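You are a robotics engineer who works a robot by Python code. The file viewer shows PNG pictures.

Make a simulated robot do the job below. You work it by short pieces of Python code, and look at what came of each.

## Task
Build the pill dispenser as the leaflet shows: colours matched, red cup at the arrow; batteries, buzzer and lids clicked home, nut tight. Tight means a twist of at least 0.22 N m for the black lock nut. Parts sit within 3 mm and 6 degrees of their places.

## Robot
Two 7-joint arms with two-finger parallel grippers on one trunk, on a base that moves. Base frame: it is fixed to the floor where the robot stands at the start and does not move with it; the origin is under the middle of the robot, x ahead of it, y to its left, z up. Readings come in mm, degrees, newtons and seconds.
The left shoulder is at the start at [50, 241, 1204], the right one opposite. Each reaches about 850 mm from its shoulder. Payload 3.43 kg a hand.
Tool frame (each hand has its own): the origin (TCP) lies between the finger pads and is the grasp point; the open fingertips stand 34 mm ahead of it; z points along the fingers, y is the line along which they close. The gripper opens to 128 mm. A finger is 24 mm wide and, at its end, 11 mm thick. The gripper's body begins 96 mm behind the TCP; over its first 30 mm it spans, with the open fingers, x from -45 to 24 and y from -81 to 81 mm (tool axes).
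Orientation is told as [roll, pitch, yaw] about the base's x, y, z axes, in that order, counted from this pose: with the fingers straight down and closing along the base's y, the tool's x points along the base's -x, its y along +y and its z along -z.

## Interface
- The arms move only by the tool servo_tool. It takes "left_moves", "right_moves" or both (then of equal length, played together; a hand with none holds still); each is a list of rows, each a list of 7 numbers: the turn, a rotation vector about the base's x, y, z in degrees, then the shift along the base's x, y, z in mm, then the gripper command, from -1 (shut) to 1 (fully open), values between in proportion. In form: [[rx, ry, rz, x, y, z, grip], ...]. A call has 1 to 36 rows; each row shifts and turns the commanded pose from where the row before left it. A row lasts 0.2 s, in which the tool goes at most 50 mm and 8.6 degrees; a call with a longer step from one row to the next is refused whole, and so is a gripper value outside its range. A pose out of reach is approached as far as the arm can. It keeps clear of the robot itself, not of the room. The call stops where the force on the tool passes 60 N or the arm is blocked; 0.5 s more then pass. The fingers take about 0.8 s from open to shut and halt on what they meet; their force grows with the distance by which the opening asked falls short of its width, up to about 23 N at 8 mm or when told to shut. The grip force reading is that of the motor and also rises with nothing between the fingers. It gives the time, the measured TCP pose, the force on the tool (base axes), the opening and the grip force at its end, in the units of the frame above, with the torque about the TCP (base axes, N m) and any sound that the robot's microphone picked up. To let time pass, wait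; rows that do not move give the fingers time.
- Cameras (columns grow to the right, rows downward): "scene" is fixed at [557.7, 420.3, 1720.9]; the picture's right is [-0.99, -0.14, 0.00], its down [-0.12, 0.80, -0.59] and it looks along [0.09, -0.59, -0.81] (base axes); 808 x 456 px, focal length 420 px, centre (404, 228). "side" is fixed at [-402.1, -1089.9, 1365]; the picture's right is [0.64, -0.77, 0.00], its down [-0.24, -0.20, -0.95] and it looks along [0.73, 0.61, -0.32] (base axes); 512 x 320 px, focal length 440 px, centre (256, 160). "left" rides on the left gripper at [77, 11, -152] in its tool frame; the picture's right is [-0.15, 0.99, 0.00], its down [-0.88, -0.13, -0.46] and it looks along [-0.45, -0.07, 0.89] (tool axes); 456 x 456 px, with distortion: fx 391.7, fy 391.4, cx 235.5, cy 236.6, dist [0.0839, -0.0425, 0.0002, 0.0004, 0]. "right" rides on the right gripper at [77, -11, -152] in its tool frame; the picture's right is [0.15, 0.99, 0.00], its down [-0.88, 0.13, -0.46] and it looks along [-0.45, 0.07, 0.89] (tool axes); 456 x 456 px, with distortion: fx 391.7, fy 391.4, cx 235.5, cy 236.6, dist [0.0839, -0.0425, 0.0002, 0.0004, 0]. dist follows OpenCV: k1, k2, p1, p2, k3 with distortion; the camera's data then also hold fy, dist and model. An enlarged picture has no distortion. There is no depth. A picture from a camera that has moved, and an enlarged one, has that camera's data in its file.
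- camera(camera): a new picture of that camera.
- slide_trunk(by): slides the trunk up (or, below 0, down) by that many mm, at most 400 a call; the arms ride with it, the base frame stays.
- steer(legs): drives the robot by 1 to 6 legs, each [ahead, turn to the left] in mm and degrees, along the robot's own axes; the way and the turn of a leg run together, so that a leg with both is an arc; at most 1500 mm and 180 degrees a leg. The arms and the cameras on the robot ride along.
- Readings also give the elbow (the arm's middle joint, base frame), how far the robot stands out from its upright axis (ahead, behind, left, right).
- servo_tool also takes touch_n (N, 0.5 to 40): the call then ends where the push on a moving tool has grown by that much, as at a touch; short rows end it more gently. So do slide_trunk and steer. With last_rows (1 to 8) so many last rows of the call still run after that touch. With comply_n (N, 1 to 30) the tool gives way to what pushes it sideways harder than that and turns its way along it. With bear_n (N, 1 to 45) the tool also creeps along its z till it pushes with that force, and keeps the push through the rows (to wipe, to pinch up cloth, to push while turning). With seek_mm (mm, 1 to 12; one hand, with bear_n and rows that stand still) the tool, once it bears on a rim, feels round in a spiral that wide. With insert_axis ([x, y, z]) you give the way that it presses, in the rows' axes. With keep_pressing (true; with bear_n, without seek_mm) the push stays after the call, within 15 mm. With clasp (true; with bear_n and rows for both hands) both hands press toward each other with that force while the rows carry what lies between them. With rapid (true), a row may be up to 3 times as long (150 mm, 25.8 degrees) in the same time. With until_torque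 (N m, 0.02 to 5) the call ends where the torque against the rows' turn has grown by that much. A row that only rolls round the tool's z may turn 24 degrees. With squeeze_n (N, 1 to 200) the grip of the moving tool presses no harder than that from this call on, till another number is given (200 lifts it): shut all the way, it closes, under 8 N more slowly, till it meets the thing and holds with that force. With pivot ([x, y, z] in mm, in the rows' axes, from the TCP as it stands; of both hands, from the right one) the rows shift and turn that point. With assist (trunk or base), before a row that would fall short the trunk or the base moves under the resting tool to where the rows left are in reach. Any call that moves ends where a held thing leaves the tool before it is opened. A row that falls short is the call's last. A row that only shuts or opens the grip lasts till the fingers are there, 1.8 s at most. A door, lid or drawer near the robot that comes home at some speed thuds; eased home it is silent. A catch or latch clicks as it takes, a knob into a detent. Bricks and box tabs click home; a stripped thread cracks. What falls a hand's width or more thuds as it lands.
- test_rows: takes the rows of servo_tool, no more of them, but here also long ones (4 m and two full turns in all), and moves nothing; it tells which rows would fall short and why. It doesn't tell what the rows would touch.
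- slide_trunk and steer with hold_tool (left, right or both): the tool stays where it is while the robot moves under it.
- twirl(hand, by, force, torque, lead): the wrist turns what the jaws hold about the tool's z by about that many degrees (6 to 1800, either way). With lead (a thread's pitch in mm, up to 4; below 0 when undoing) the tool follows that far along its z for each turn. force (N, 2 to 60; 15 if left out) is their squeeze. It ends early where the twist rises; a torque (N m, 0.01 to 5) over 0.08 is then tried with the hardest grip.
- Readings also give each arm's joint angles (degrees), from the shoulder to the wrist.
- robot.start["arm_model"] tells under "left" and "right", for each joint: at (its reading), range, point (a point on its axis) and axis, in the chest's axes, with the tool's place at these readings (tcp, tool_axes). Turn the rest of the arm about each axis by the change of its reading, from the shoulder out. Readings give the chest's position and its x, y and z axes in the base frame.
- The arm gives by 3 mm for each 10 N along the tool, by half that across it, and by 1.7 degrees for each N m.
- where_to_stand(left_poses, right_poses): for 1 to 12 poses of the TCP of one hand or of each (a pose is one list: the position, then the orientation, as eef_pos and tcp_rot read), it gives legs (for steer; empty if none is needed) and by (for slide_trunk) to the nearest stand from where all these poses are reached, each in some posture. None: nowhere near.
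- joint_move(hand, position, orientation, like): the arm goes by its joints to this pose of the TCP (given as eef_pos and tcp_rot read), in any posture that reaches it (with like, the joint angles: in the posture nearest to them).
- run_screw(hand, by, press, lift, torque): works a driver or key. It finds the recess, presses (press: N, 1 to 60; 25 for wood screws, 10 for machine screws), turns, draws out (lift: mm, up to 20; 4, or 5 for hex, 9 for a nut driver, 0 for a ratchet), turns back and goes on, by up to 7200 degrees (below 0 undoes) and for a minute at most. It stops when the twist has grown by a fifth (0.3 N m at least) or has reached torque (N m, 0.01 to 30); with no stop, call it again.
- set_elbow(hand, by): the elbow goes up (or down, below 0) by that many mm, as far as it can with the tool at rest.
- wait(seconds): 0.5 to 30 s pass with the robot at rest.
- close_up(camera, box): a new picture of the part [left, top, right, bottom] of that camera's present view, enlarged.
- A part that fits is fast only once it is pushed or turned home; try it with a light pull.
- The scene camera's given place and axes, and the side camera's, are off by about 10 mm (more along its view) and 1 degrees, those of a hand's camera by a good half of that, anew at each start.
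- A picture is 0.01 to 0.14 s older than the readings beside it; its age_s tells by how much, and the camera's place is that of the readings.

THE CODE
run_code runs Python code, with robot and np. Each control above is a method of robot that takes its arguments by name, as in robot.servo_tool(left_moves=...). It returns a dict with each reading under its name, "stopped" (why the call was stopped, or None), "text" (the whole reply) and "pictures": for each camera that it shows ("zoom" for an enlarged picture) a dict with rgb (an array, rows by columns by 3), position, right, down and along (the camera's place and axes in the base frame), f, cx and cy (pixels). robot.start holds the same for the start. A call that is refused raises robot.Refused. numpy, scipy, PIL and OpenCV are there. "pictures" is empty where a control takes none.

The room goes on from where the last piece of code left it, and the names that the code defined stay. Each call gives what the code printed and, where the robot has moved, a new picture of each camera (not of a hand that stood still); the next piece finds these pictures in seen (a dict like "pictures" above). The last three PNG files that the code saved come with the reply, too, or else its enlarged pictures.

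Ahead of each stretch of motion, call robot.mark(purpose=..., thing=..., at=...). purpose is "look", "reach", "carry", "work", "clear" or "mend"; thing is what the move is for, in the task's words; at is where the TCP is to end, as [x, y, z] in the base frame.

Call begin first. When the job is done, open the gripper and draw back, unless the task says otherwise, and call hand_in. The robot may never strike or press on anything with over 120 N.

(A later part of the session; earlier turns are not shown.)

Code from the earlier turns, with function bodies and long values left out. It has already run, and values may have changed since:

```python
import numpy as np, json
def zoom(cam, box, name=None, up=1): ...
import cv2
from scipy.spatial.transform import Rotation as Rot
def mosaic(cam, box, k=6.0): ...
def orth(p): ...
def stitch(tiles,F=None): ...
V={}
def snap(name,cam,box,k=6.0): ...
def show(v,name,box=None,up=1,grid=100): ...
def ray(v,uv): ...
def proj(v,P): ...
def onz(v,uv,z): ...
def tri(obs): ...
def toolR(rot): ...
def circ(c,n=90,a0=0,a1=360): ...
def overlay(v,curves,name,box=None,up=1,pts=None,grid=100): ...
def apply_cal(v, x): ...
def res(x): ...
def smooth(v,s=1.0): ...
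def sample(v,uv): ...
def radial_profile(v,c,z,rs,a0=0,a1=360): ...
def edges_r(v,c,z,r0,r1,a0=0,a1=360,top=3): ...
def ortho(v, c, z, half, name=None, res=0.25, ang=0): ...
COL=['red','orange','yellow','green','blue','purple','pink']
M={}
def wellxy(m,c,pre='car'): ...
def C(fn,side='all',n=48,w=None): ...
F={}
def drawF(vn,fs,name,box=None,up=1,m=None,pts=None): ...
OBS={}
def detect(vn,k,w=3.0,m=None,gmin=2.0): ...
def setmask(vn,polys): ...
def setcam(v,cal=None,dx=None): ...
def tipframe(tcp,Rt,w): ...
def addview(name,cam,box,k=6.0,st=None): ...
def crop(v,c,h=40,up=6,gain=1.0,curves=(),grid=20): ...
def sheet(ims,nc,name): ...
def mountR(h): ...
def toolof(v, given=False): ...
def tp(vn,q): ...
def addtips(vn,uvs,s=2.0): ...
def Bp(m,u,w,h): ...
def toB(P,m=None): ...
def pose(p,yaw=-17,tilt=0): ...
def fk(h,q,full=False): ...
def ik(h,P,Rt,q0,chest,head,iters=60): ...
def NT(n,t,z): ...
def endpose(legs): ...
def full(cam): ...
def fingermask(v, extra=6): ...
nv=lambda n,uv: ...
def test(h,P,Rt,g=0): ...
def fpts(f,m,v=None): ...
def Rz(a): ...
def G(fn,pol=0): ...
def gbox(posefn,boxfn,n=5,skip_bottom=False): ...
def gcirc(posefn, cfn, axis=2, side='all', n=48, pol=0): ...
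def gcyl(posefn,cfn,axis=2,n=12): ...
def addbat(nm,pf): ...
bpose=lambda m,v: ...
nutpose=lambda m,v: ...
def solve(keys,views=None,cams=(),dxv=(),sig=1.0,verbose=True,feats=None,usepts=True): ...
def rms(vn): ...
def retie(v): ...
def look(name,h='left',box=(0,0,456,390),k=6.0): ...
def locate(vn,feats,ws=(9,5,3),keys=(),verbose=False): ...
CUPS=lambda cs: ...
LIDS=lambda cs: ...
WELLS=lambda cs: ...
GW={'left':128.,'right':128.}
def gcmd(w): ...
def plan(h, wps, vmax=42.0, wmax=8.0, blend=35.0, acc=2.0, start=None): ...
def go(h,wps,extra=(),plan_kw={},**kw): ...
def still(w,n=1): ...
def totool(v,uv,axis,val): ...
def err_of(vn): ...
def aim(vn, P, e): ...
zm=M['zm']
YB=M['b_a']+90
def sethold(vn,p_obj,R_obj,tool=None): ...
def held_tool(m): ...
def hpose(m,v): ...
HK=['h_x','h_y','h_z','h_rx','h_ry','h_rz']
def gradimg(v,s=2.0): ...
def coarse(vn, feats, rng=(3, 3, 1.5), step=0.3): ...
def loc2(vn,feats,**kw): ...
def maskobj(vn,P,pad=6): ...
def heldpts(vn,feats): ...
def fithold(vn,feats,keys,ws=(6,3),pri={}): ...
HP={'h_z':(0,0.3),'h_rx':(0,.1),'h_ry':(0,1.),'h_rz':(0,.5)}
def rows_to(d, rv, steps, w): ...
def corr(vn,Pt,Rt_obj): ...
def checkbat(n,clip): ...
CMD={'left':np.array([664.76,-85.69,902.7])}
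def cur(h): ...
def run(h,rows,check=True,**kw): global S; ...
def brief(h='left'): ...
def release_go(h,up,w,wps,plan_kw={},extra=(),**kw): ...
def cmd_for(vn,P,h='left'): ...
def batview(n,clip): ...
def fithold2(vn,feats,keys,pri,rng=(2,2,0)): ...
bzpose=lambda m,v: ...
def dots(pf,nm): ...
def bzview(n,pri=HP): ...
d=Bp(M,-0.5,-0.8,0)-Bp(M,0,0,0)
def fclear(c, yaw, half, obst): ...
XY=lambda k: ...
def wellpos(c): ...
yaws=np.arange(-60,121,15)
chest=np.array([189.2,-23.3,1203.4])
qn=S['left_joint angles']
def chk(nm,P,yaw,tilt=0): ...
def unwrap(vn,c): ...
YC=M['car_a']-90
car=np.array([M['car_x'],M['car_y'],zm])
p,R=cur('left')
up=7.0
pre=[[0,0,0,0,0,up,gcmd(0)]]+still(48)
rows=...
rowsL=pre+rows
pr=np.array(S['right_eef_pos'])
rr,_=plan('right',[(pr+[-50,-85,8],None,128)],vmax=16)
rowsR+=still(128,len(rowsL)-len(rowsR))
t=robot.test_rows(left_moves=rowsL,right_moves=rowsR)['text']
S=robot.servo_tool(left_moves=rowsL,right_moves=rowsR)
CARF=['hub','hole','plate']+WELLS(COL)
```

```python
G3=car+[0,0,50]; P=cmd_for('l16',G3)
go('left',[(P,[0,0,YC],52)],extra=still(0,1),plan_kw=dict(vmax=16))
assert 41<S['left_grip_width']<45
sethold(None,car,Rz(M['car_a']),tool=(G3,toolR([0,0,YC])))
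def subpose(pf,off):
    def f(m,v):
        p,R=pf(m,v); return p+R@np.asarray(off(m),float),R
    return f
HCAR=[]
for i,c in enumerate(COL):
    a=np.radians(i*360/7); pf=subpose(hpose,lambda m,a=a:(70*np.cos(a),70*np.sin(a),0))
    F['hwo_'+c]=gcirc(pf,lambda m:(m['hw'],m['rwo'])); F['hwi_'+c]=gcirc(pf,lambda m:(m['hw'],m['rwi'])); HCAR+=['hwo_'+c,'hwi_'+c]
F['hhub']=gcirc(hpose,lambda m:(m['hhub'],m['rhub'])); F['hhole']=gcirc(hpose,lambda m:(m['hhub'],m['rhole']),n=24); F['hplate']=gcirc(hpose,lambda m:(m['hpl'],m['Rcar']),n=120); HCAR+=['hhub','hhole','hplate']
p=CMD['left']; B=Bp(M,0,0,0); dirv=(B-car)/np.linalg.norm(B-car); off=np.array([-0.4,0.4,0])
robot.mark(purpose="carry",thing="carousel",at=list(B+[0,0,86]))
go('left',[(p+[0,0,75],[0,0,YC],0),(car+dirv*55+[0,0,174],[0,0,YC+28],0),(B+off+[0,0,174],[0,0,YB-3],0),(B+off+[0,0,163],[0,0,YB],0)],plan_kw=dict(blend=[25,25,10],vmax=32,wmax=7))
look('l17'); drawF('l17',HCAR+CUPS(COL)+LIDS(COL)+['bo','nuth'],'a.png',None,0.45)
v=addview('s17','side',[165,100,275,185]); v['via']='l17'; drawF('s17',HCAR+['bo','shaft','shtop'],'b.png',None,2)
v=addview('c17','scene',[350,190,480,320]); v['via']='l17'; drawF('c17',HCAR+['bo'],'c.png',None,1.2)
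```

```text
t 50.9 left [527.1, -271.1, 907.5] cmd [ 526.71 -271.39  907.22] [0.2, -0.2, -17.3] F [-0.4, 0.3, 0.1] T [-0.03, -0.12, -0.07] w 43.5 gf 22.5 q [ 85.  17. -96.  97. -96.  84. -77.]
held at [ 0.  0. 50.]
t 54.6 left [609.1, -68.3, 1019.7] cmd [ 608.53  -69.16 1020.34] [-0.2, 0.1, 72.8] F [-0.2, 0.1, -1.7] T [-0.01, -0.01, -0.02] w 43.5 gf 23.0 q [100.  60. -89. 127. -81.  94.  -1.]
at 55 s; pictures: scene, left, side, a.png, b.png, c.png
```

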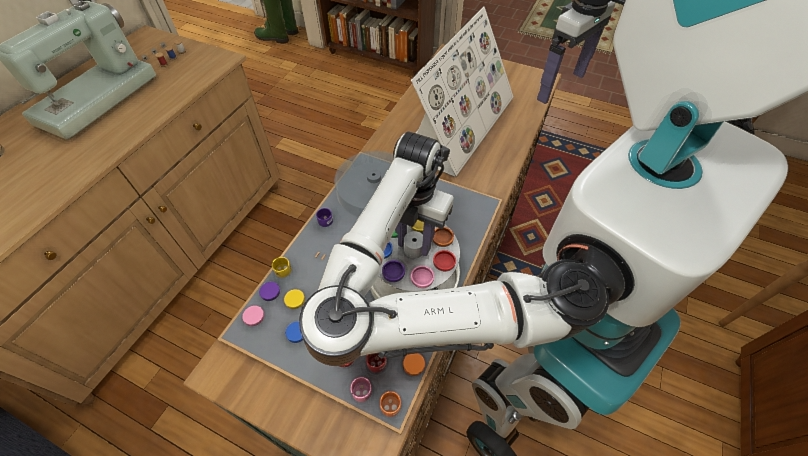

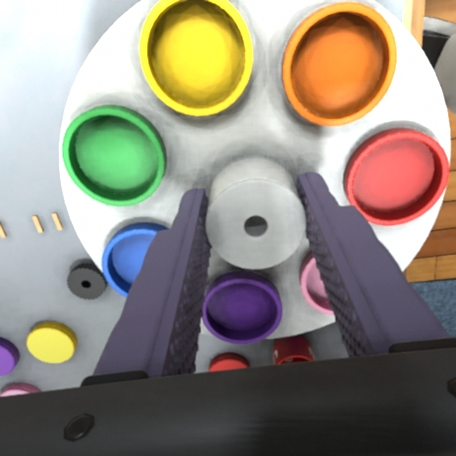

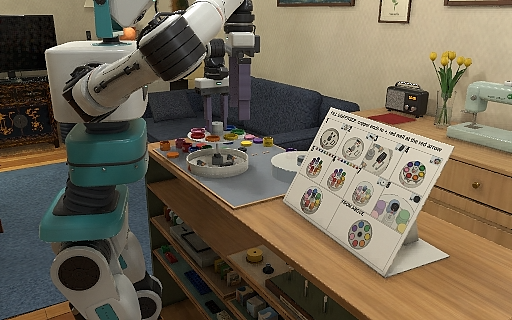

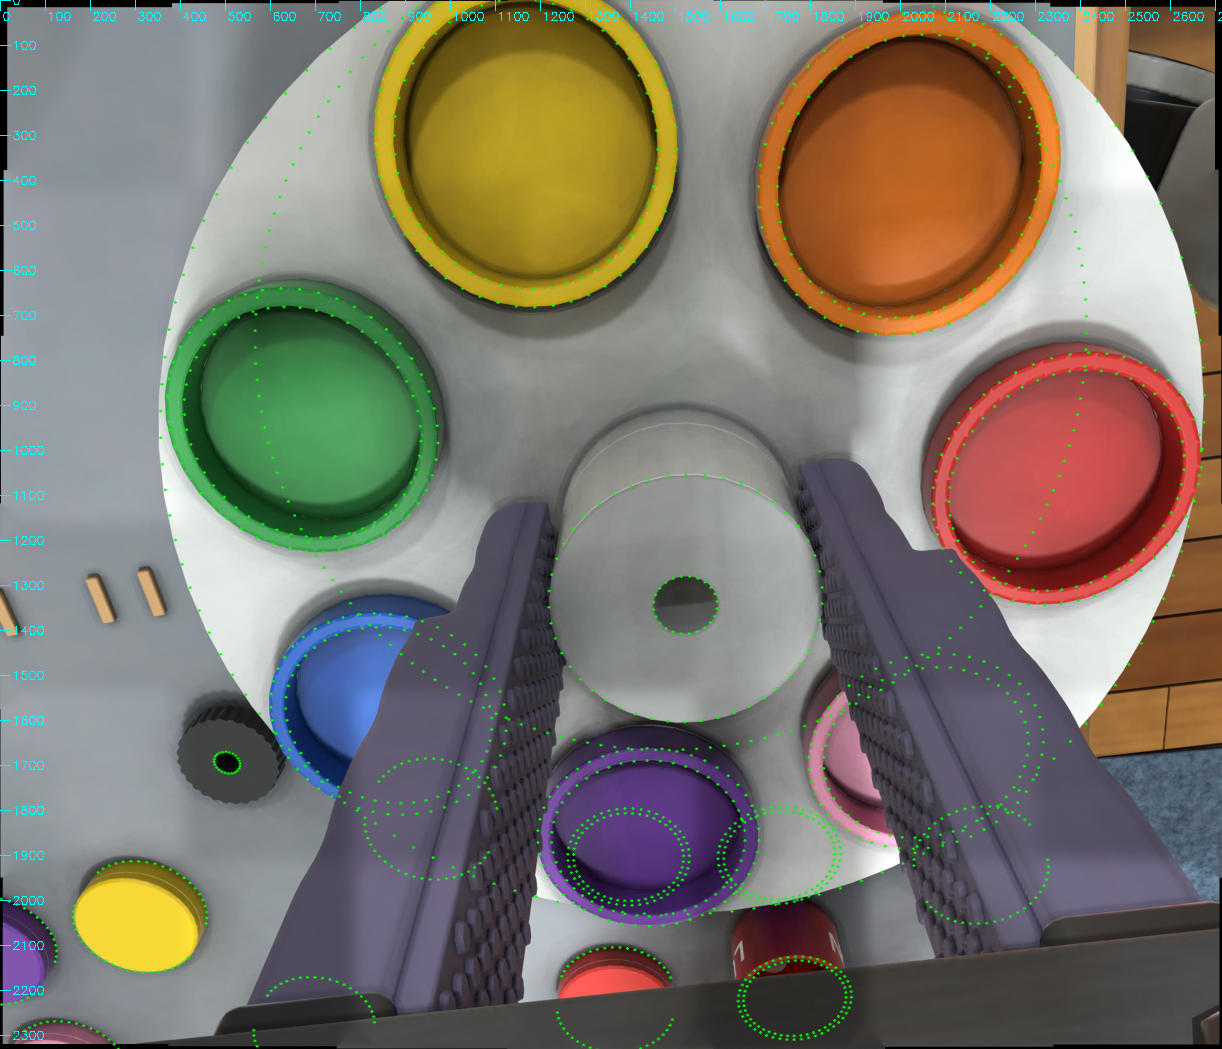

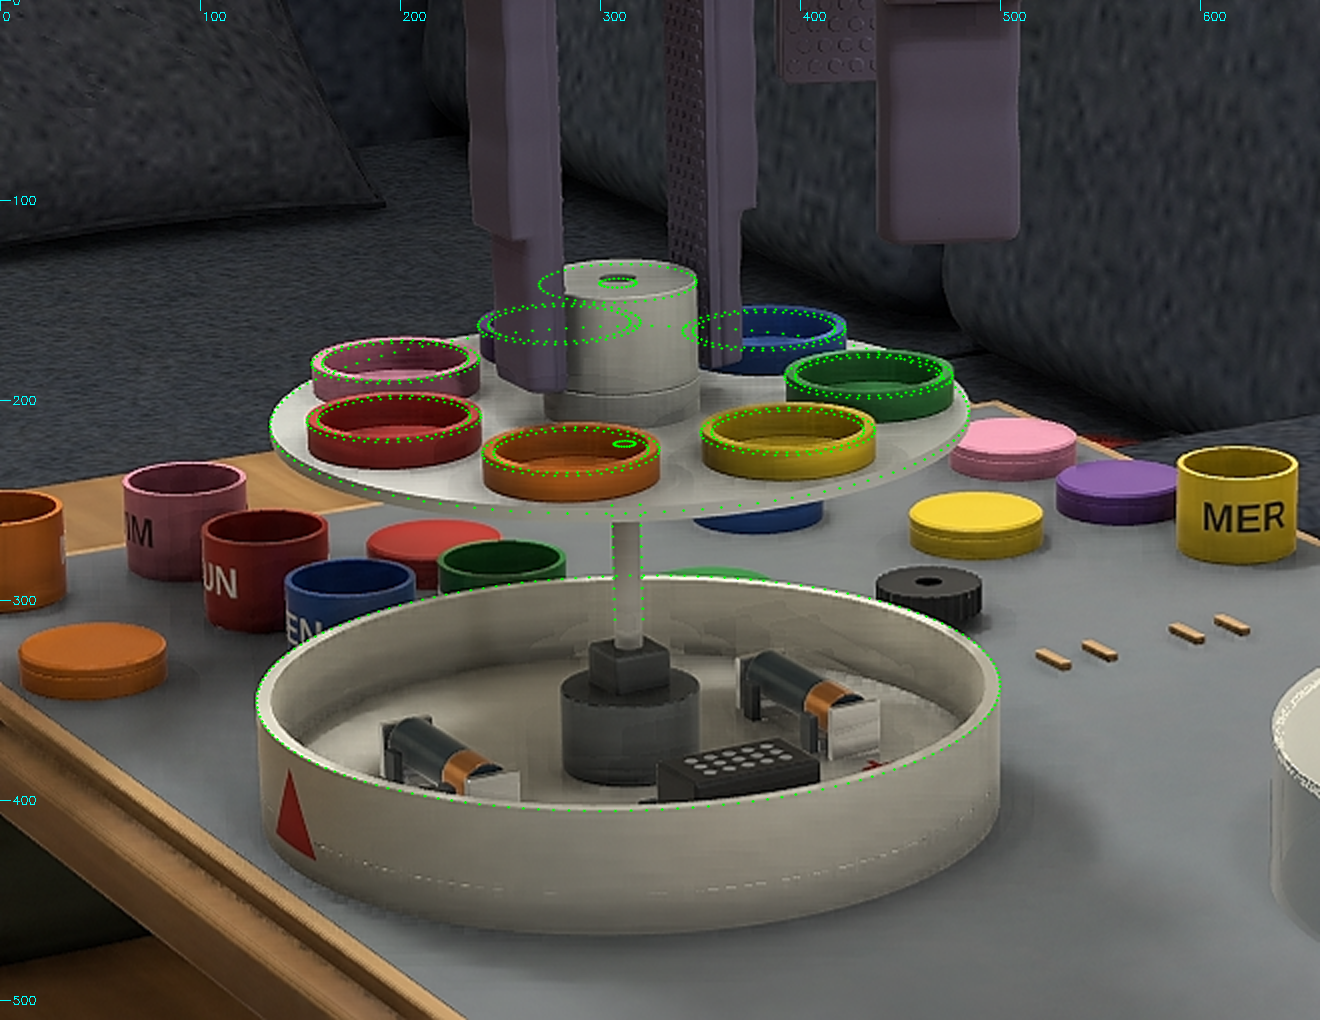

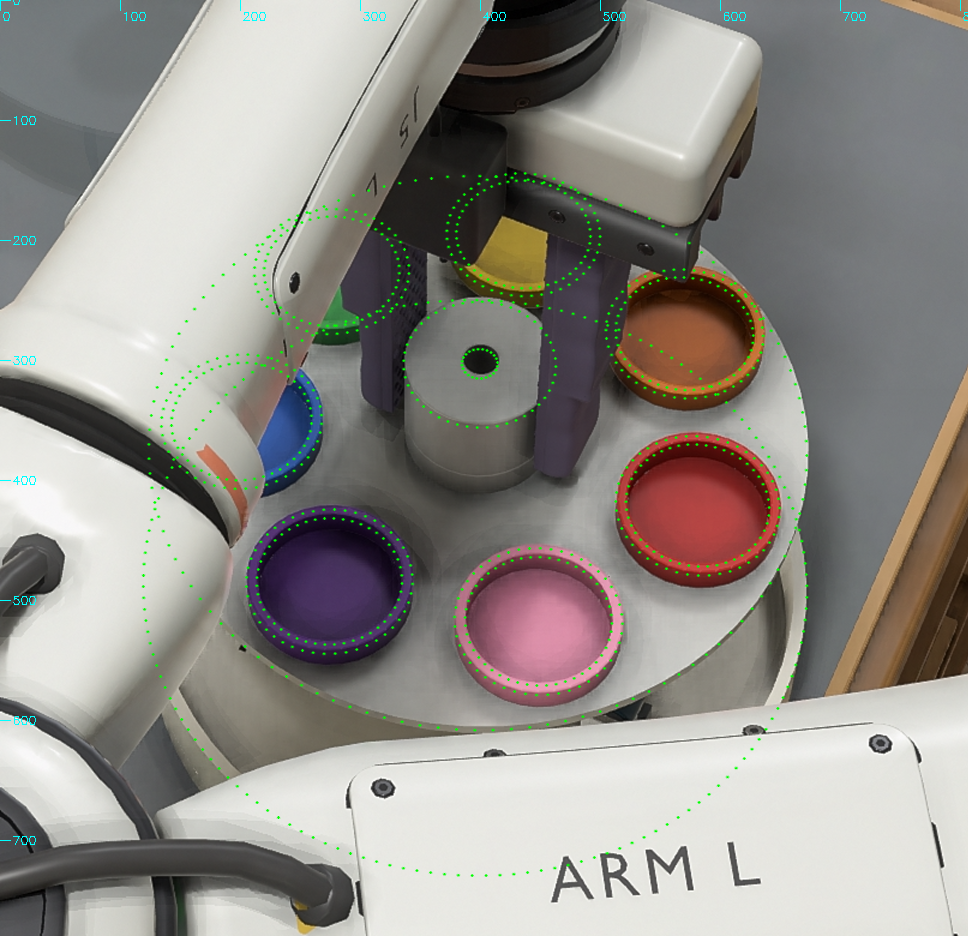

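```python
n='l17'; maskobj(n,heldpts(n,HCAR)); locate(n,['nuth','nutt','lidt_yellow','lidb_yellow','lidb_purple','lidb_pink','lidb_red'],ws=(6,4,3))
fithold2(n,HCAR,HK,{},rng=(1,1,0))
p,R=hpose(M,V[n]); print('hand cam: carousel in base',toB(p),Rot.from_matrix(Rz(M['b_a']+180).T@R).as_rotvec(degrees=True),'true-cmd',toolof(V[n])[0]-CMD['left'])
def fitvia(views,feats,keys=('h_x','h_y','h_z'),ws=(4,2.5)):
    keep={k:M[k] for k in HK}
    for w in ws:
        for vn in views:
            for k in feats[vn]: detect(vn,k,w)
        solve(list(keys),views=views,verbose=False,usepts=False,feats=sum(feats.values(),[]))
    out=hpose(M,V[views[0]]); M.update(keep)
    for vn in views:
        for k in feats[vn]: OBS.pop((vn,k),None)
    return out
hw=lambda cs:[a+c for a in('hwo_','hwi_') for c in cs]
p,R=fitvia(['s17','c17'],{'s17':hw(['red','orange','yellow','green','pink'])+['hhole'],'c17':hw(['red','orange','purple','pink'])+['hhole']},HK)
print('fixed cams: carousel in base',toB(p),Rot.from_matrix(Rz(M['b_a']+180).T@R).as_rotvec(degrees=True))
```

```text
l17 true-reading [-0.11 -0.26  0.5 ] rot [ 0.12  0.08 -0.12]
hold {'h_x': (0.17, 0.02), 'h_y': (-0.1, 0.01), 'h_z': (-0.15, 0.03), 'h_rx': (0.27, 0.03), 'h_ry': (0.19, 0.03), 'h_rz': (0.11, 0.01)}
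hand cam: carousel in base [ -0.07   0.8  113.01] [ 0.2   0.35 -0.14] true-cmd [ 0.46  0.6  -0.14]
fixed cams: carousel in base [ -0.15   0.53 113.86] [ 0.34  0.31 -0.2 ]
at 55 s; pictures: none, as the robot has not moved
```

```python
d=Bp(M,0.1,-0.65,0)-Bp(M,0,0,0)
run('left',rows_to(d,[0,0,0.15],[(0.7,-2),(0.3,-4),(0,-5),(0,-5),(0,-5)]+[(0,-10)]*4+[(0,-4)]*3+[(0,-2.5)]*4,0),touch_n=5)
def carview(n):
    look(n); maskobj(n,heldpts(n,HCAR)); locate(n,['nuth','nutt','lidt_yellow','lidb_yellow','lidb_purple','lidb_green','bo'],ws=(8,4,3)); fithold2(n,HCAR,HK,{},rng=(1,1,0))
    p,R=hpose(M,V[n]); print('hand cam: carousel in base',toB(p),Rot.from_matrix(Rz(M['b_a']+180).T@R).as_rotvec(degrees=True),'true-cmd',toolof(V[n])[0]-CMD['left'])
    v=addview('s'+n,'side',[175,125,265,185]); v['via']=n; drawF('s'+n,HCAR+['bo','shtop'],'b.png',None,2.5)
carview('l18')
```

```text
t 58.4 left [608.2, -69.2, 954.4] cmd [608.43 -69.81 954.4 ] [0.0, 0.1, 73.1] F [-1.0, 0.4, -1.0] T [0.03, 0.0, 0.0] w 43.5 gf 23.2 q [ 92.  60. -95. 128. -91.  87.   0.]
  >> stopped in row 12 (left hand): the force on the tool changed by as much as was asked; the commanded pose now lies on the row's line, as far along as the tool got
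l18 true-reading [ 0.61 -0.87 -0.26] rot [-0.07 -0.03 -0.07]
hold {'h_x': (0.16, 0.02), 'h_y': (-0.09, 0.01), 'h_z': (-0.17, 0.03), 'h_rx': (0.27, 0.03), 'h_ry': (0.19, 0.03), 'h_rz': (0.11, 0.01)}
hand cam: carousel in base [ 0.18 -0.82 46.96] [0.34 0.33 0.22] true-cmd [ 0.38 -0.26 -0.26]
at 58 s; pictures: scene, left, side, b.png
```

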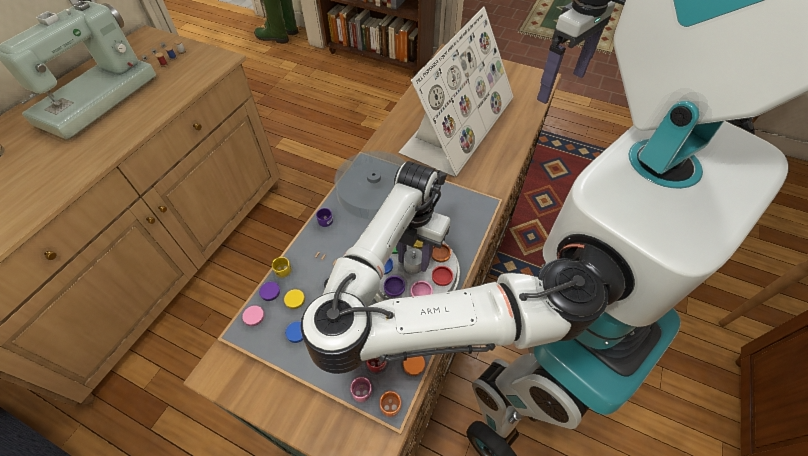

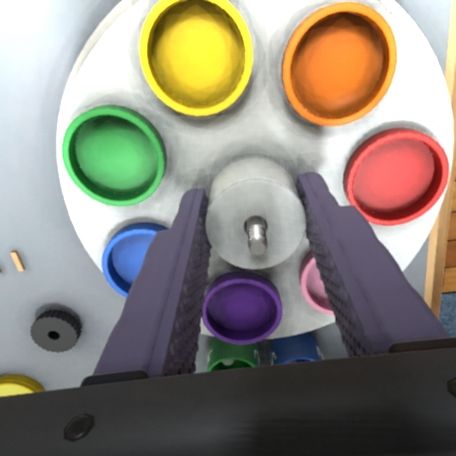

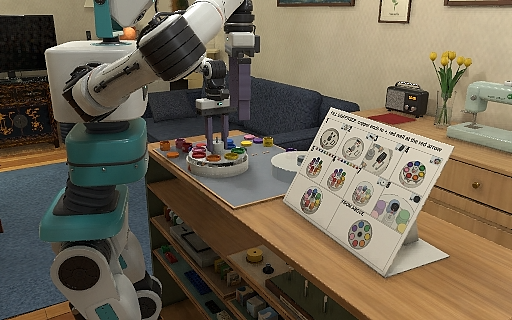

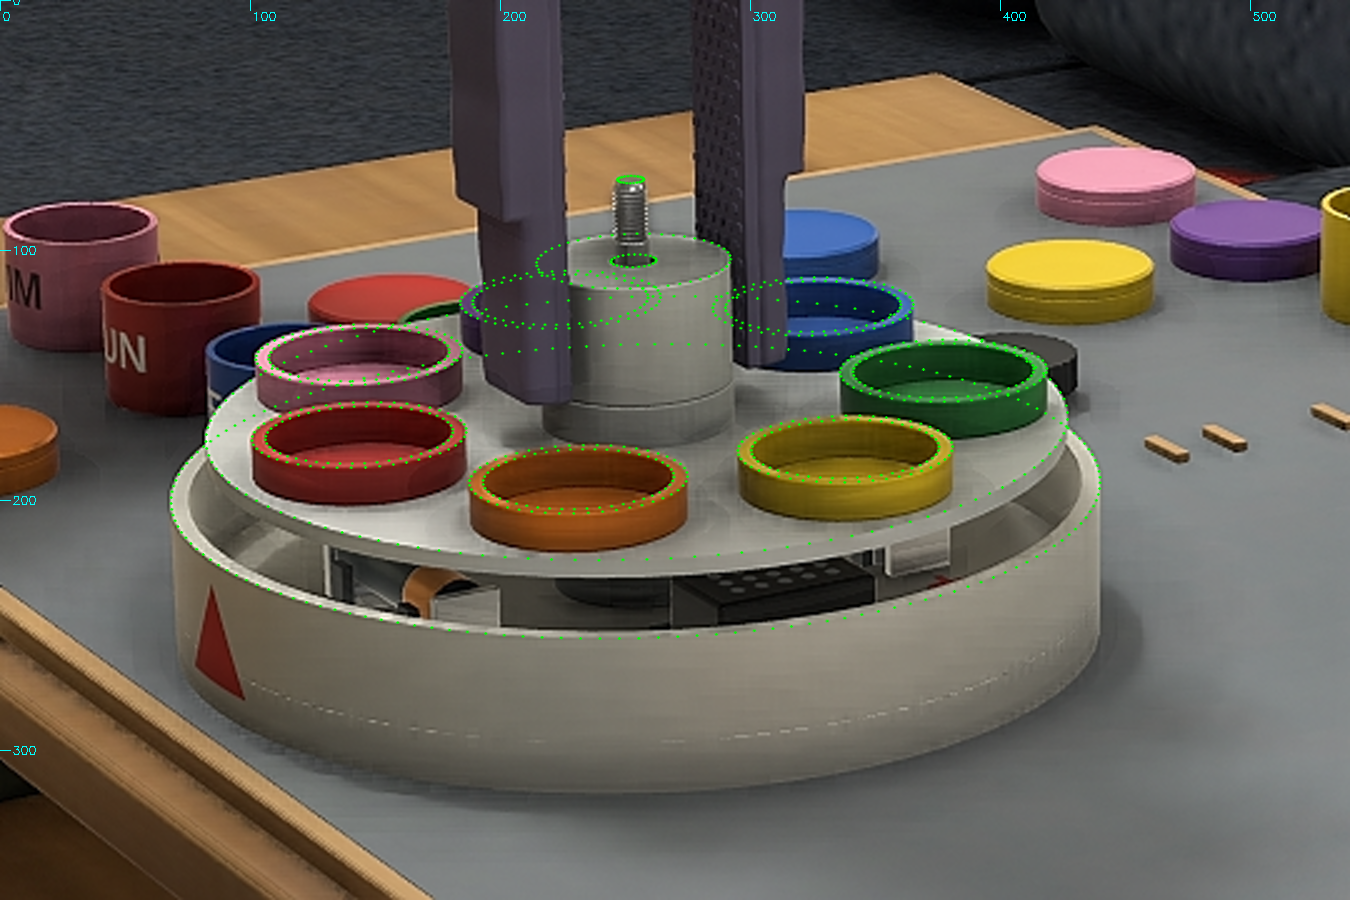

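```python
d=Bp(M,-0.15,0.85,0)-Bp(M,0,0,0)
run('left',rows_to(d,[0,0,-0.1],[(1,0.5),(0,0),(0,-1.5),(0,-2),(0,-2.5),(0,-2.5),(0,-2.5),(0,-2),(0,-2)],0),touch_n=5)
carview('l19')
```

```text
t 60.8 left [608.8, -69.3, 943.7] cmd [608.54 -68.95 943.7 ] [-0.1, 0.1, 73.1] F [-0.5, -1.3, -1.7] T [0.02, 0.0, -0.03] w 43.5 gf 22.9 q [ 91.  60. -96. 128. -93.  86.   0.]
  >> stopped in row 9 (left hand): the force on the tool changed by as much as was asked; the commanded pose now lies on the row's line, as far along as the tool got
l19 true-reading [-0.02 -0.29 -0.19] rot [ 0.06  0.06 -0.05]
hold {'h_x': (0.16, 0.02), 'h_y': (-0.1, 0.01), 'h_z': (-0.17, 0.03), 'h_rx': (0.26, 0.03), 'h_ry': (0.2, 0.03), 'h_rz': (0.11, 0.01)}
hand cam: carousel in base [-0.01 -0.29 36.34] [0.26 0.29 0.23] true-cmd [ 0.24 -0.64 -0.19]
at 61 s; pictures: scene, left, side, b.png
```

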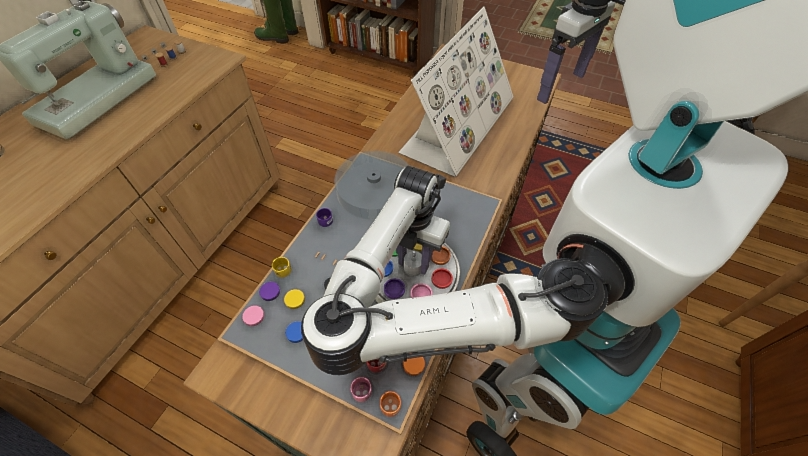

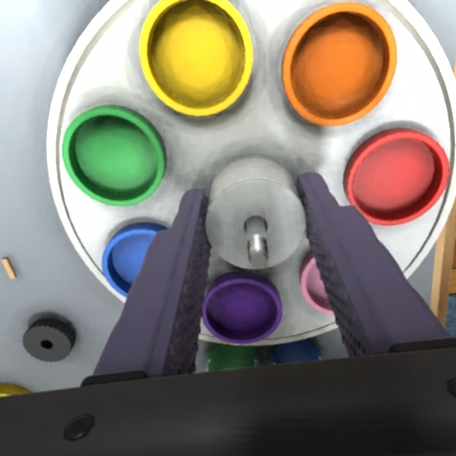

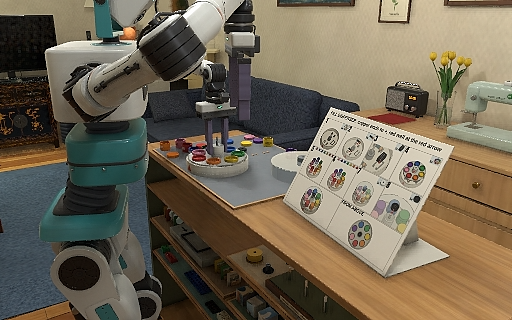

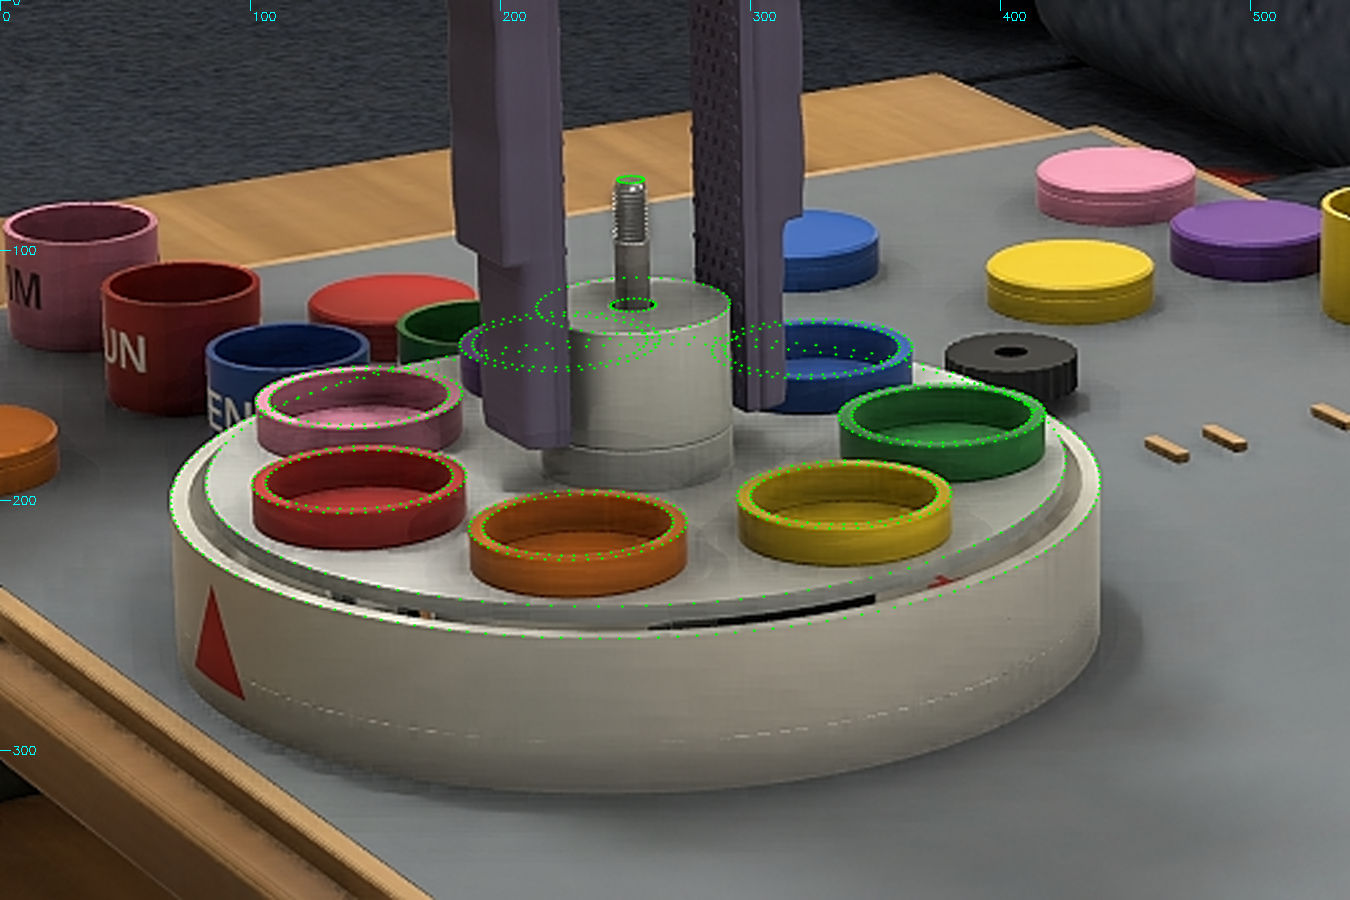

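```python
M.update(c2_x=M['b_x'],c2_y=M['b_y']-0.2,c2_z=36.0,c2_a=M['b_a']+180.2,c2_rx=0.,c2_ry=0.)
def c2pose(m,v): return np.array([m['c2_x'],m['c2_y'],m['zm']+m['c2_z']]),Rot.from_rotvec([m['c2_rx'],m['c2_ry'],0],degrees=True).as_matrix()@Rz(m['c2_a'])
def wpose(c):
    a=np.radians(COL.index(c)*360/7); return subpose(c2pose,lambda m,a=a:(70*np.cos(a),70*np.sin(a),0))
for c in COL:
    F['Wo_'+c]=gcirc(wpose(c),lambda m:(m['hw'],m['rwo'])); F['Wi_'+c]=gcirc(wpose(c),lambda m:(m['hw'],m['rwi']))
F['Hub']=gcirc(c2pose,lambda m:(m['hhub'],m['rhub'])); F['Plate']=gcirc(c2pose,lambda m:(m['hpl'],m['Rcar']),n=120)
W2=lambda cs:[a+c for a in('Wo_','Wi_') for c in cs]
F['hco']=gcirc(hpose,lambda m:(m['hcup'],m['rco']),n=72); F['hci']=gcirc(hpose,lambda m:(m['hcup'],m['rci']),n=72); F['hcb']=gcirc(hpose,lambda m:(0.3,m['rco']-0.15),2,'near',n=72); HCUP=['hco','hci','hcb']
MEAN=np.array([0.45,-0.45,0.])
def cupxyz(c,h): return np.array([M['cup_'+c+'_x'],M['cup_'+c+'_y'],zm+h])
def grab_cup(c,yaw,via,up=0,w0=None,blend=None):
    G=cupxyz(c,48); robot.mark(purpose="reach",thing=c+" cup",at=list(G))
    wps=via+[(cupxyz(c,100)-MEAN,[0,0,yaw],51),(G-MEAN,None,51)]
    release_go('left',up,w0,wps,plan_kw=dict(blend=blend or [22]*(len(wps)-2)+[22],vmax=40),extra=still(0))
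    assert 37.5<S['left_grip_width']<41, S['left_grip_width']
    sethold(None,cupxyz(c,0),np.eye(3),tool=(G,toolR([0,0,yaw])))
def carry_cup(c,yaw,via,hz=135):
    Wp=wpose(c)(M,None)[0]; T=np.array([Wp[0],Wp[1],zm+100.5])-MEAN; p=CMD['left']
    robot.mark(purpose="carry",thing=c+" cup",at=[Wp[0],Wp[1],zm+88])
    wps=[(np.array([p[0],p[1],zm+hz-25]),None,0)]+via+[(np.array([T[0],T[1],zm+hz]),[0,0,yaw],0),(T,None,0)]
    go('left',wps,plan_kw=dict(blend=[25]+[35]*len(via)+[14],vmax=34))
grab_cup('red',YB,[(Bp(M,0,0,122),[0,0,YB],56),(Bp(M,-5,70,124),None,54)],w0=56)
v=addview('s20','side',[175,125,265,185]); 
for w in(5,3):
    for k in W2(['red','orange','yellow','green','blue','pink'])+['Hub']: detect('s20',k,w)
    solve(['c2_z','c2_a','c2_rx','c2_ry'],views=['s20'],verbose=False)
print({k:round(M[k],2) for k in M if k.startswith('c2')})
drawF('s20',W2(COL)+['Hub','Plate','bo'],'b.png',None,2.5)
```

```text
t 64.7 left [657.9, 145.6, 905.4] cmd [658.39 144.88 905.34] [-0.2, 0.1, 72.6] F [0.0, 0.0, -0.1] T [0.01, -0.02, -0.02] w 37.3 gf 23.1 q [  88.  105. -102.  132.  -99.   79.  -41.]
Traceback (most recent call last):
  File "code51", line 24, in <module>
    grab_cup('red',YB,[(Bp(M,0,0,122),[0,0,YB],56),(Bp(M,-5,70,124),None,54)],w0=56)
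    ~~~~~~~~^^^^^^^^^^^^^^^^^^^^^^^^^^^^^^^^^^^^^^^^^^^^^^^^^^^^^^^^^^^^^^^^^^^^^^^^
  File "code51", line 17, in grab_cup
    assert 37.5<S['left_grip_width']<41, S['left_grip_width']
           ^^^^^^^^^^^^^^^^^^^^^^^^^^^^
AssertionError: 37.3
at 65 s; pictures: scene, left, side
```

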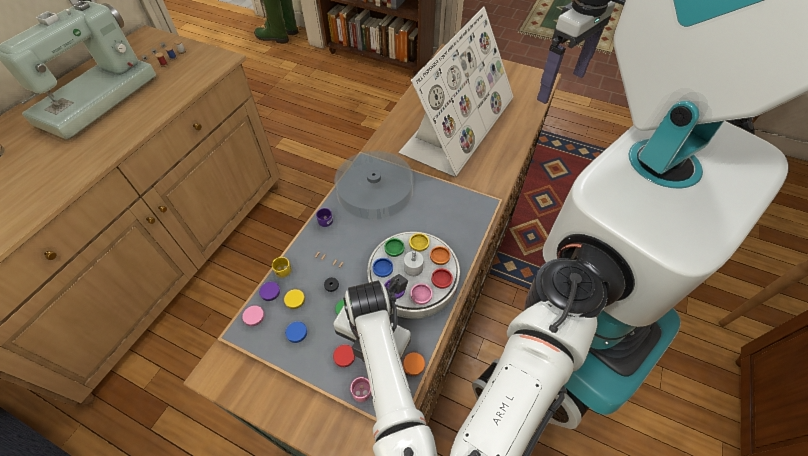

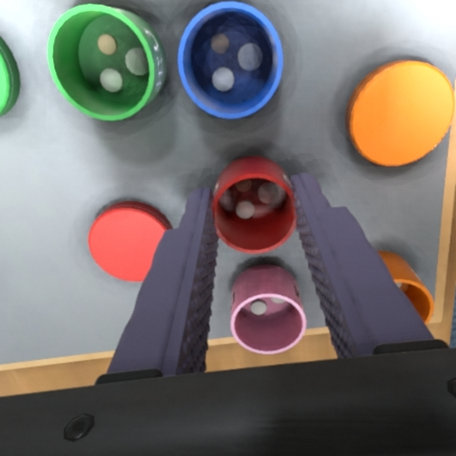

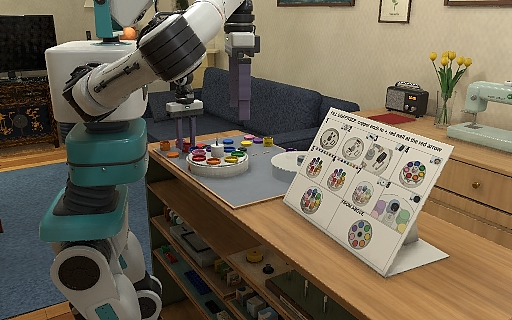

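```python
def grab_cup(c,yaw,via,up=0,w0=None,blend=None):
    G=cupxyz(c,48); robot.mark(purpose="reach",thing=c+" cup",at=list(G))
    wps=via+[(cupxyz(c,100)-MEAN,[0,0,yaw],51),(G-MEAN,None,51)]
    release_go('left',up,w0,wps,plan_kw=dict(blend=blend or [22]*(len(wps)-2)+[22],vmax=40),extra=still(0))
    assert 36<S['left_grip_width']<41, S['left_grip_width']
    sethold(None,cupxyz(c,0),np.eye(3),tool=(G,toolR([0,0,yaw])))
sethold(None,cupxyz('red',0),np.eye(3),tool=(cupxyz('red',48),toolR([0,0,YB])))
addview('s20','side',[175,125,265,185]); addview('c20','scene',[350,225,480,320])
for w in(5,3):
    for k in W2(['red','orange','yellow','green','blue','pink'])+['Hub']: detect('s20',k,w)
    for k in W2(['red','orange','yellow','green','blue','pink'])+['Hub','Plate']: detect('c20',k,w)
    solve(['c2_x','c2_y','c2_z','c2_a','c2_rx','c2_ry'],views=['s20','c20'],verbose=False)
print({k:round(M[k],2) for k in M if k.startswith('c2')},M['b_x'],M['b_y'],M['b_a']+180)
drawF('s20',W2(COL)+['Hub','Plate','bo'],'b.png',None,2.5); drawF('c20',W2(COL)+['Hub','Plate','bo'],'c.png',None,1.4)
look('l20'); maskobj('l20',heldpts('l20',HCUP)); loc2('l20',CUPS(['green','blue','pink'])+LIDS(['orange','red']))
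CP={'h_z':(0,.4),'h_rx':(0,.4),'h_ry':(0,.6)}; CK=['h_x','h_y','h_z','h_rx','h_ry']
fithold2('l20',HCUP,CK,CP); print(toolof(V['l20'])[0]-CMD['left'])
drawF('l20',HCUP,'a.png',(1100,800,2000,1700),1)
```

```text
held at [ 0.  0. 48.]
{'c2_x': np.float64(609.22), 'c2_y': np.float64(-69.55), 'c2_z': np.float64(35.89), 'c2_a': np.float64(162.95), 'c2_rx': np.float64(-0.04), 'c2_ry': np.float64(-0.03)} 608.9298956804546 -69.55671313359373 162.71363049898466
l20 true-reading [ 0.05 -0.16 -0.03] rot [ 0.01 -0.11 -0.06]
hold {'h_x': (0.47, 0.09), 'h_y': (0.02, 0.08), 'h_z': (0.18, 0.18), 'h_rx': (-0.01, 0.17), 'h_ry': (-0.25, 0.13)}
[-0.43  0.55  0.03]
at 65 s; pictures: b.png, c.png, a.png
```

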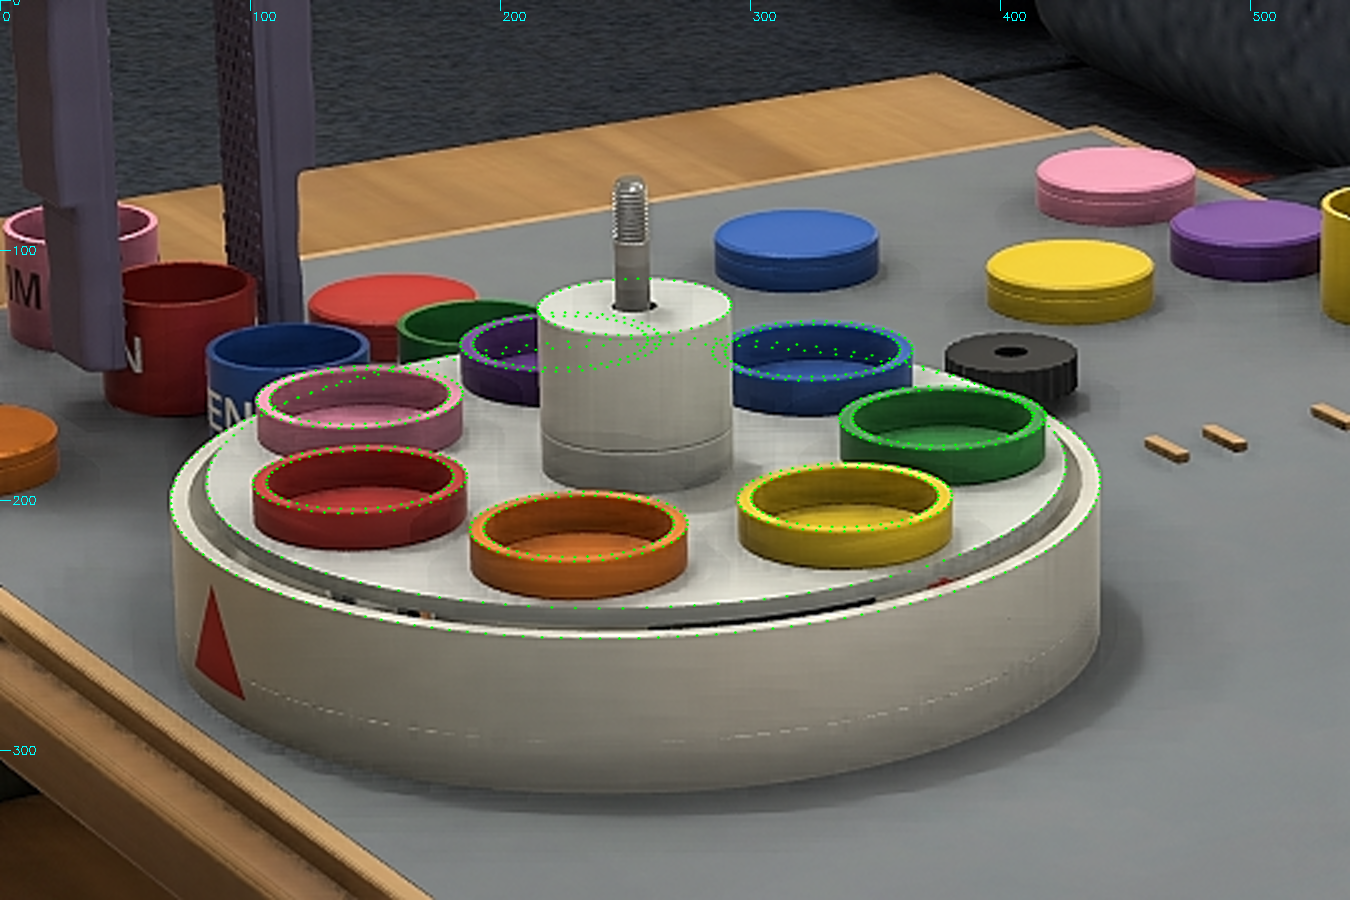

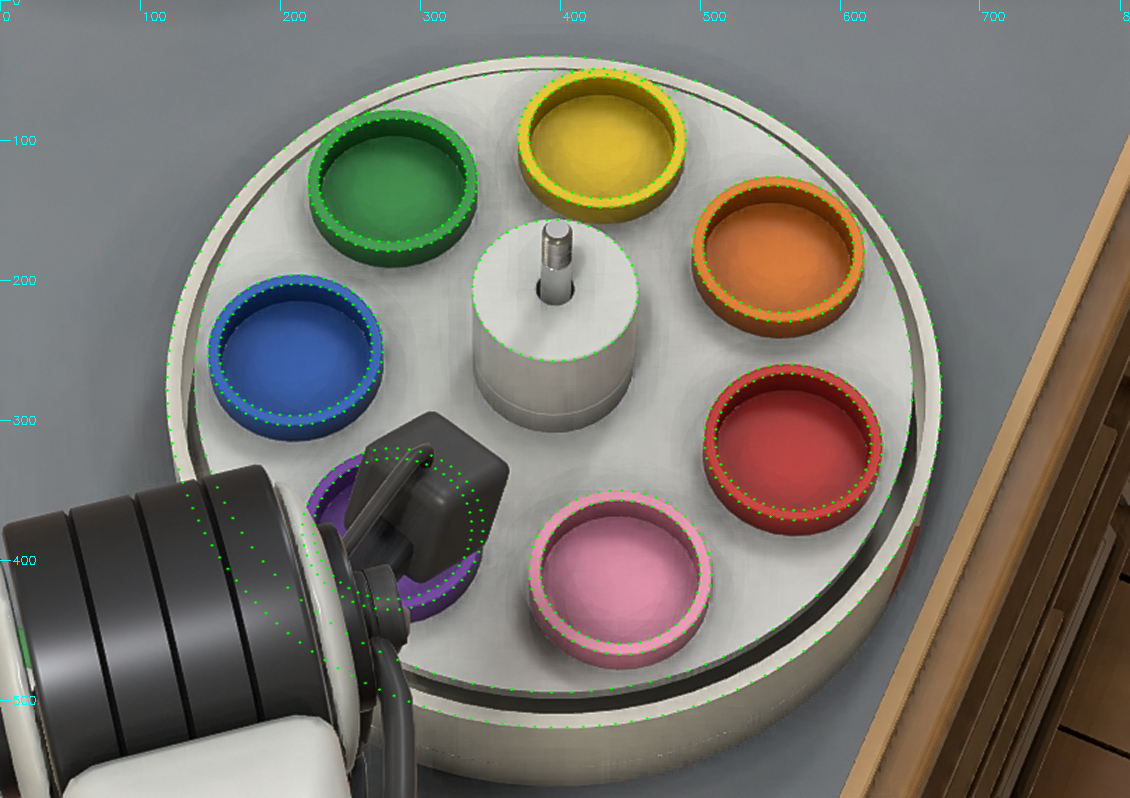

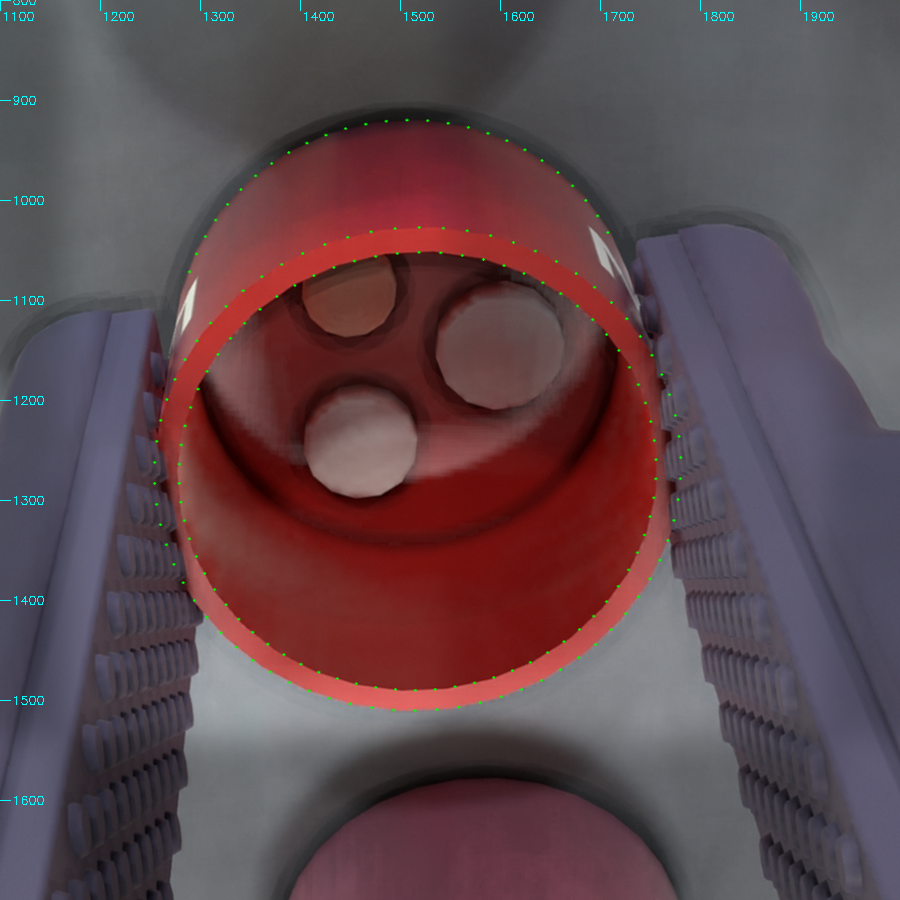

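```python
STATE={'cups':{c:False for c in COL},'lids':{c:False for c in COL},'cov':False,'nut':False}
def WP(c): return wpose(c)(M,None)[0][:2]
def obstacles(skip=()):
    o={'base':(*XY('b'),106,40),'hub':(*XY('b'),22,78),'shaft':(*XY('b'),4,108)}
    for c in COL:
        o['well_'+c]=(*WP(c),23.8,49.2)
        o['cup_'+c]=(*WP(c),20,70.3) if STATE['cups'][c] else (*XY('cup_'+c),20,30)
        o['lid_'+c]=(*WP(c),22.4,74) if STATE['lids'][c] else (*XY('lid_'+c),22.4,10.2)
    o['cov']=(*XY('cov'),106,45); o['knob']=(*XY('cov'),19,59); o['nut']=(*XY('nut'),17,13)
    return {k:v for k,v in o.items() if k not in skip}
def clearance(Y,held=None,skip=(),wmin=0):
    # held: (radius, bottom below TCP)
    Yd=np.concatenate([np.linspace(a,b,6,endpoint=False) for a,b in zip(Y[:-1],Y[1:])]+[Y[-1:]]); out={}
    for k,(x,y,r,h) in obstacles(skip).items():
        best=999
        for q in Yd:
            tip=q[2]-34-zm; hz=fclear(q[:2],q[5],max(q[6],wmin)/2,[(x,y,r)]); best=min(best,np.hypot(max(hz,0),max(tip-h,0)) if (hz>0 or tip>h) else max(hz,tip-h))
            if held:
                hz=np.hypot(q[0]-x,q[1]-y)-r-held[0]; b=q[2]-held[1]-zm-h; best=min(best,np.hypot(max(hz,0),max(b,0)) if(hz>0 or b>0) else max(hz,b))
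        out[k]=round(float(best),1)
    return sorted(out.items(),key=lambda t:t[1])[:4]
def P3(x,y,h): return np.array([x,y,zm+h],float)
def carry_cup(c,yaw,via,h0=115,hz=132,dry=False):
    q,_=held_tool(M); off=(toolR([0,0,yaw])@q); T=P3(*WP(c),52.3)-off-MEAN; p=CMD['left']
    wps=[(P3(p[0],p[1],h0),None,0)]+via+[(P3(T[0],T[1],hz),[0,0,yaw],0),(T,None,0)]
    rows,Y=plan('left',wps,blend=[25]+[40]*len(via)+[12],vmax=34); cl=clearance(Y,(20,48),('cup_'+c,'well_'+c),40); print(len(rows),cl)
    if dry: print(robot.test_rows(left_moves=rows)['text']); return
    assert cl[0][1]>3
    robot.mark(purpose="carry",thing=c+" cup",at=list(P3(*WP(c),88))); run('left',rows)
NV=[21]
def over_well(c,draw=True):
    n='l%d'%NV[0]; NV[0]+=1; look(n); maskobj(n,heldpts(n,HCUP))
    fs=['Hub','Plate','shtop']+W2([o for o in COL if not STATE['cups'][o]])+[k for o in COL if STATE['cups'][o] and not STATE['lids'][o] for k in('Co_'+o,'Ci_'+o)]
    loc2(n,fs); fithold2(n,HCUP,CK,CP)
    p,R=hpose(M,V[n]); e=p-wpose(c)(M,None)[0]; te=toolof(V[n])[0]-CMD['left']; print(c,'cup - well',e,'lean',np.degrees(R[:2,2]),'true-cmd',te)
    if draw: drawF(n,HCUP+fs,'a.png',None,0.4)
    return e,te
for c in COL:
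    M['C_'+c+'_x']=0.;M['C_'+c+'_y']=0.;M['C_'+c+'_z']=0.
    pf=lambda m,v,c=c:(wpose(c)(m,v)[0]+[m['C_'+c+'_x'],m['C_'+c+'_y'],m['hpl']+m['C_'+c+'_z']],c2pose(m,v)[1])
    F['Co_'+c]=gcirc(pf,lambda m:(m['hcup'],m['rco'])); F['Ci_'+c]=gcirc(pf,lambda m:(m['hcup'],m['rci']))
carry_cup('red',YB,[(P3(605,10,128),None,0)])
e,te=over_well('red')
```

```text
12 [('base', 12.5), ('lid_red', 15.5), ('well_pink', 16.8), ('hub', 17.0)]
t 67.5 left [540.7, -47.3, 958.3] cmd [542.01 -48.14 957.82] [0.0, 0.1, 72.7] F [0.8, 0.0, -0.7] T [0.01, 0.02, 0.03] w 37.3 gf 22.6 q [ 92.  59. -94. 141. -92.  88.  14.]
l21 true-reading [ 0.58 -1.11 -0.81] rot [ 0.12  0.02 -0.07]
hold {'h_x': (0.55, 0.08), 'h_y': (0.01, 0.07), 'h_z': (0.14, 0.17), 'h_rx': (0.01, 0.17), 'h_ry': (-0.16, 0.12)}
red cup - well [-1.23  0.12 16.18] lean [-0.01 -0.18] true-cmd [-0.73 -0.28 -0.33]
at 68 s; pictures: scene, left, side, a.png
```

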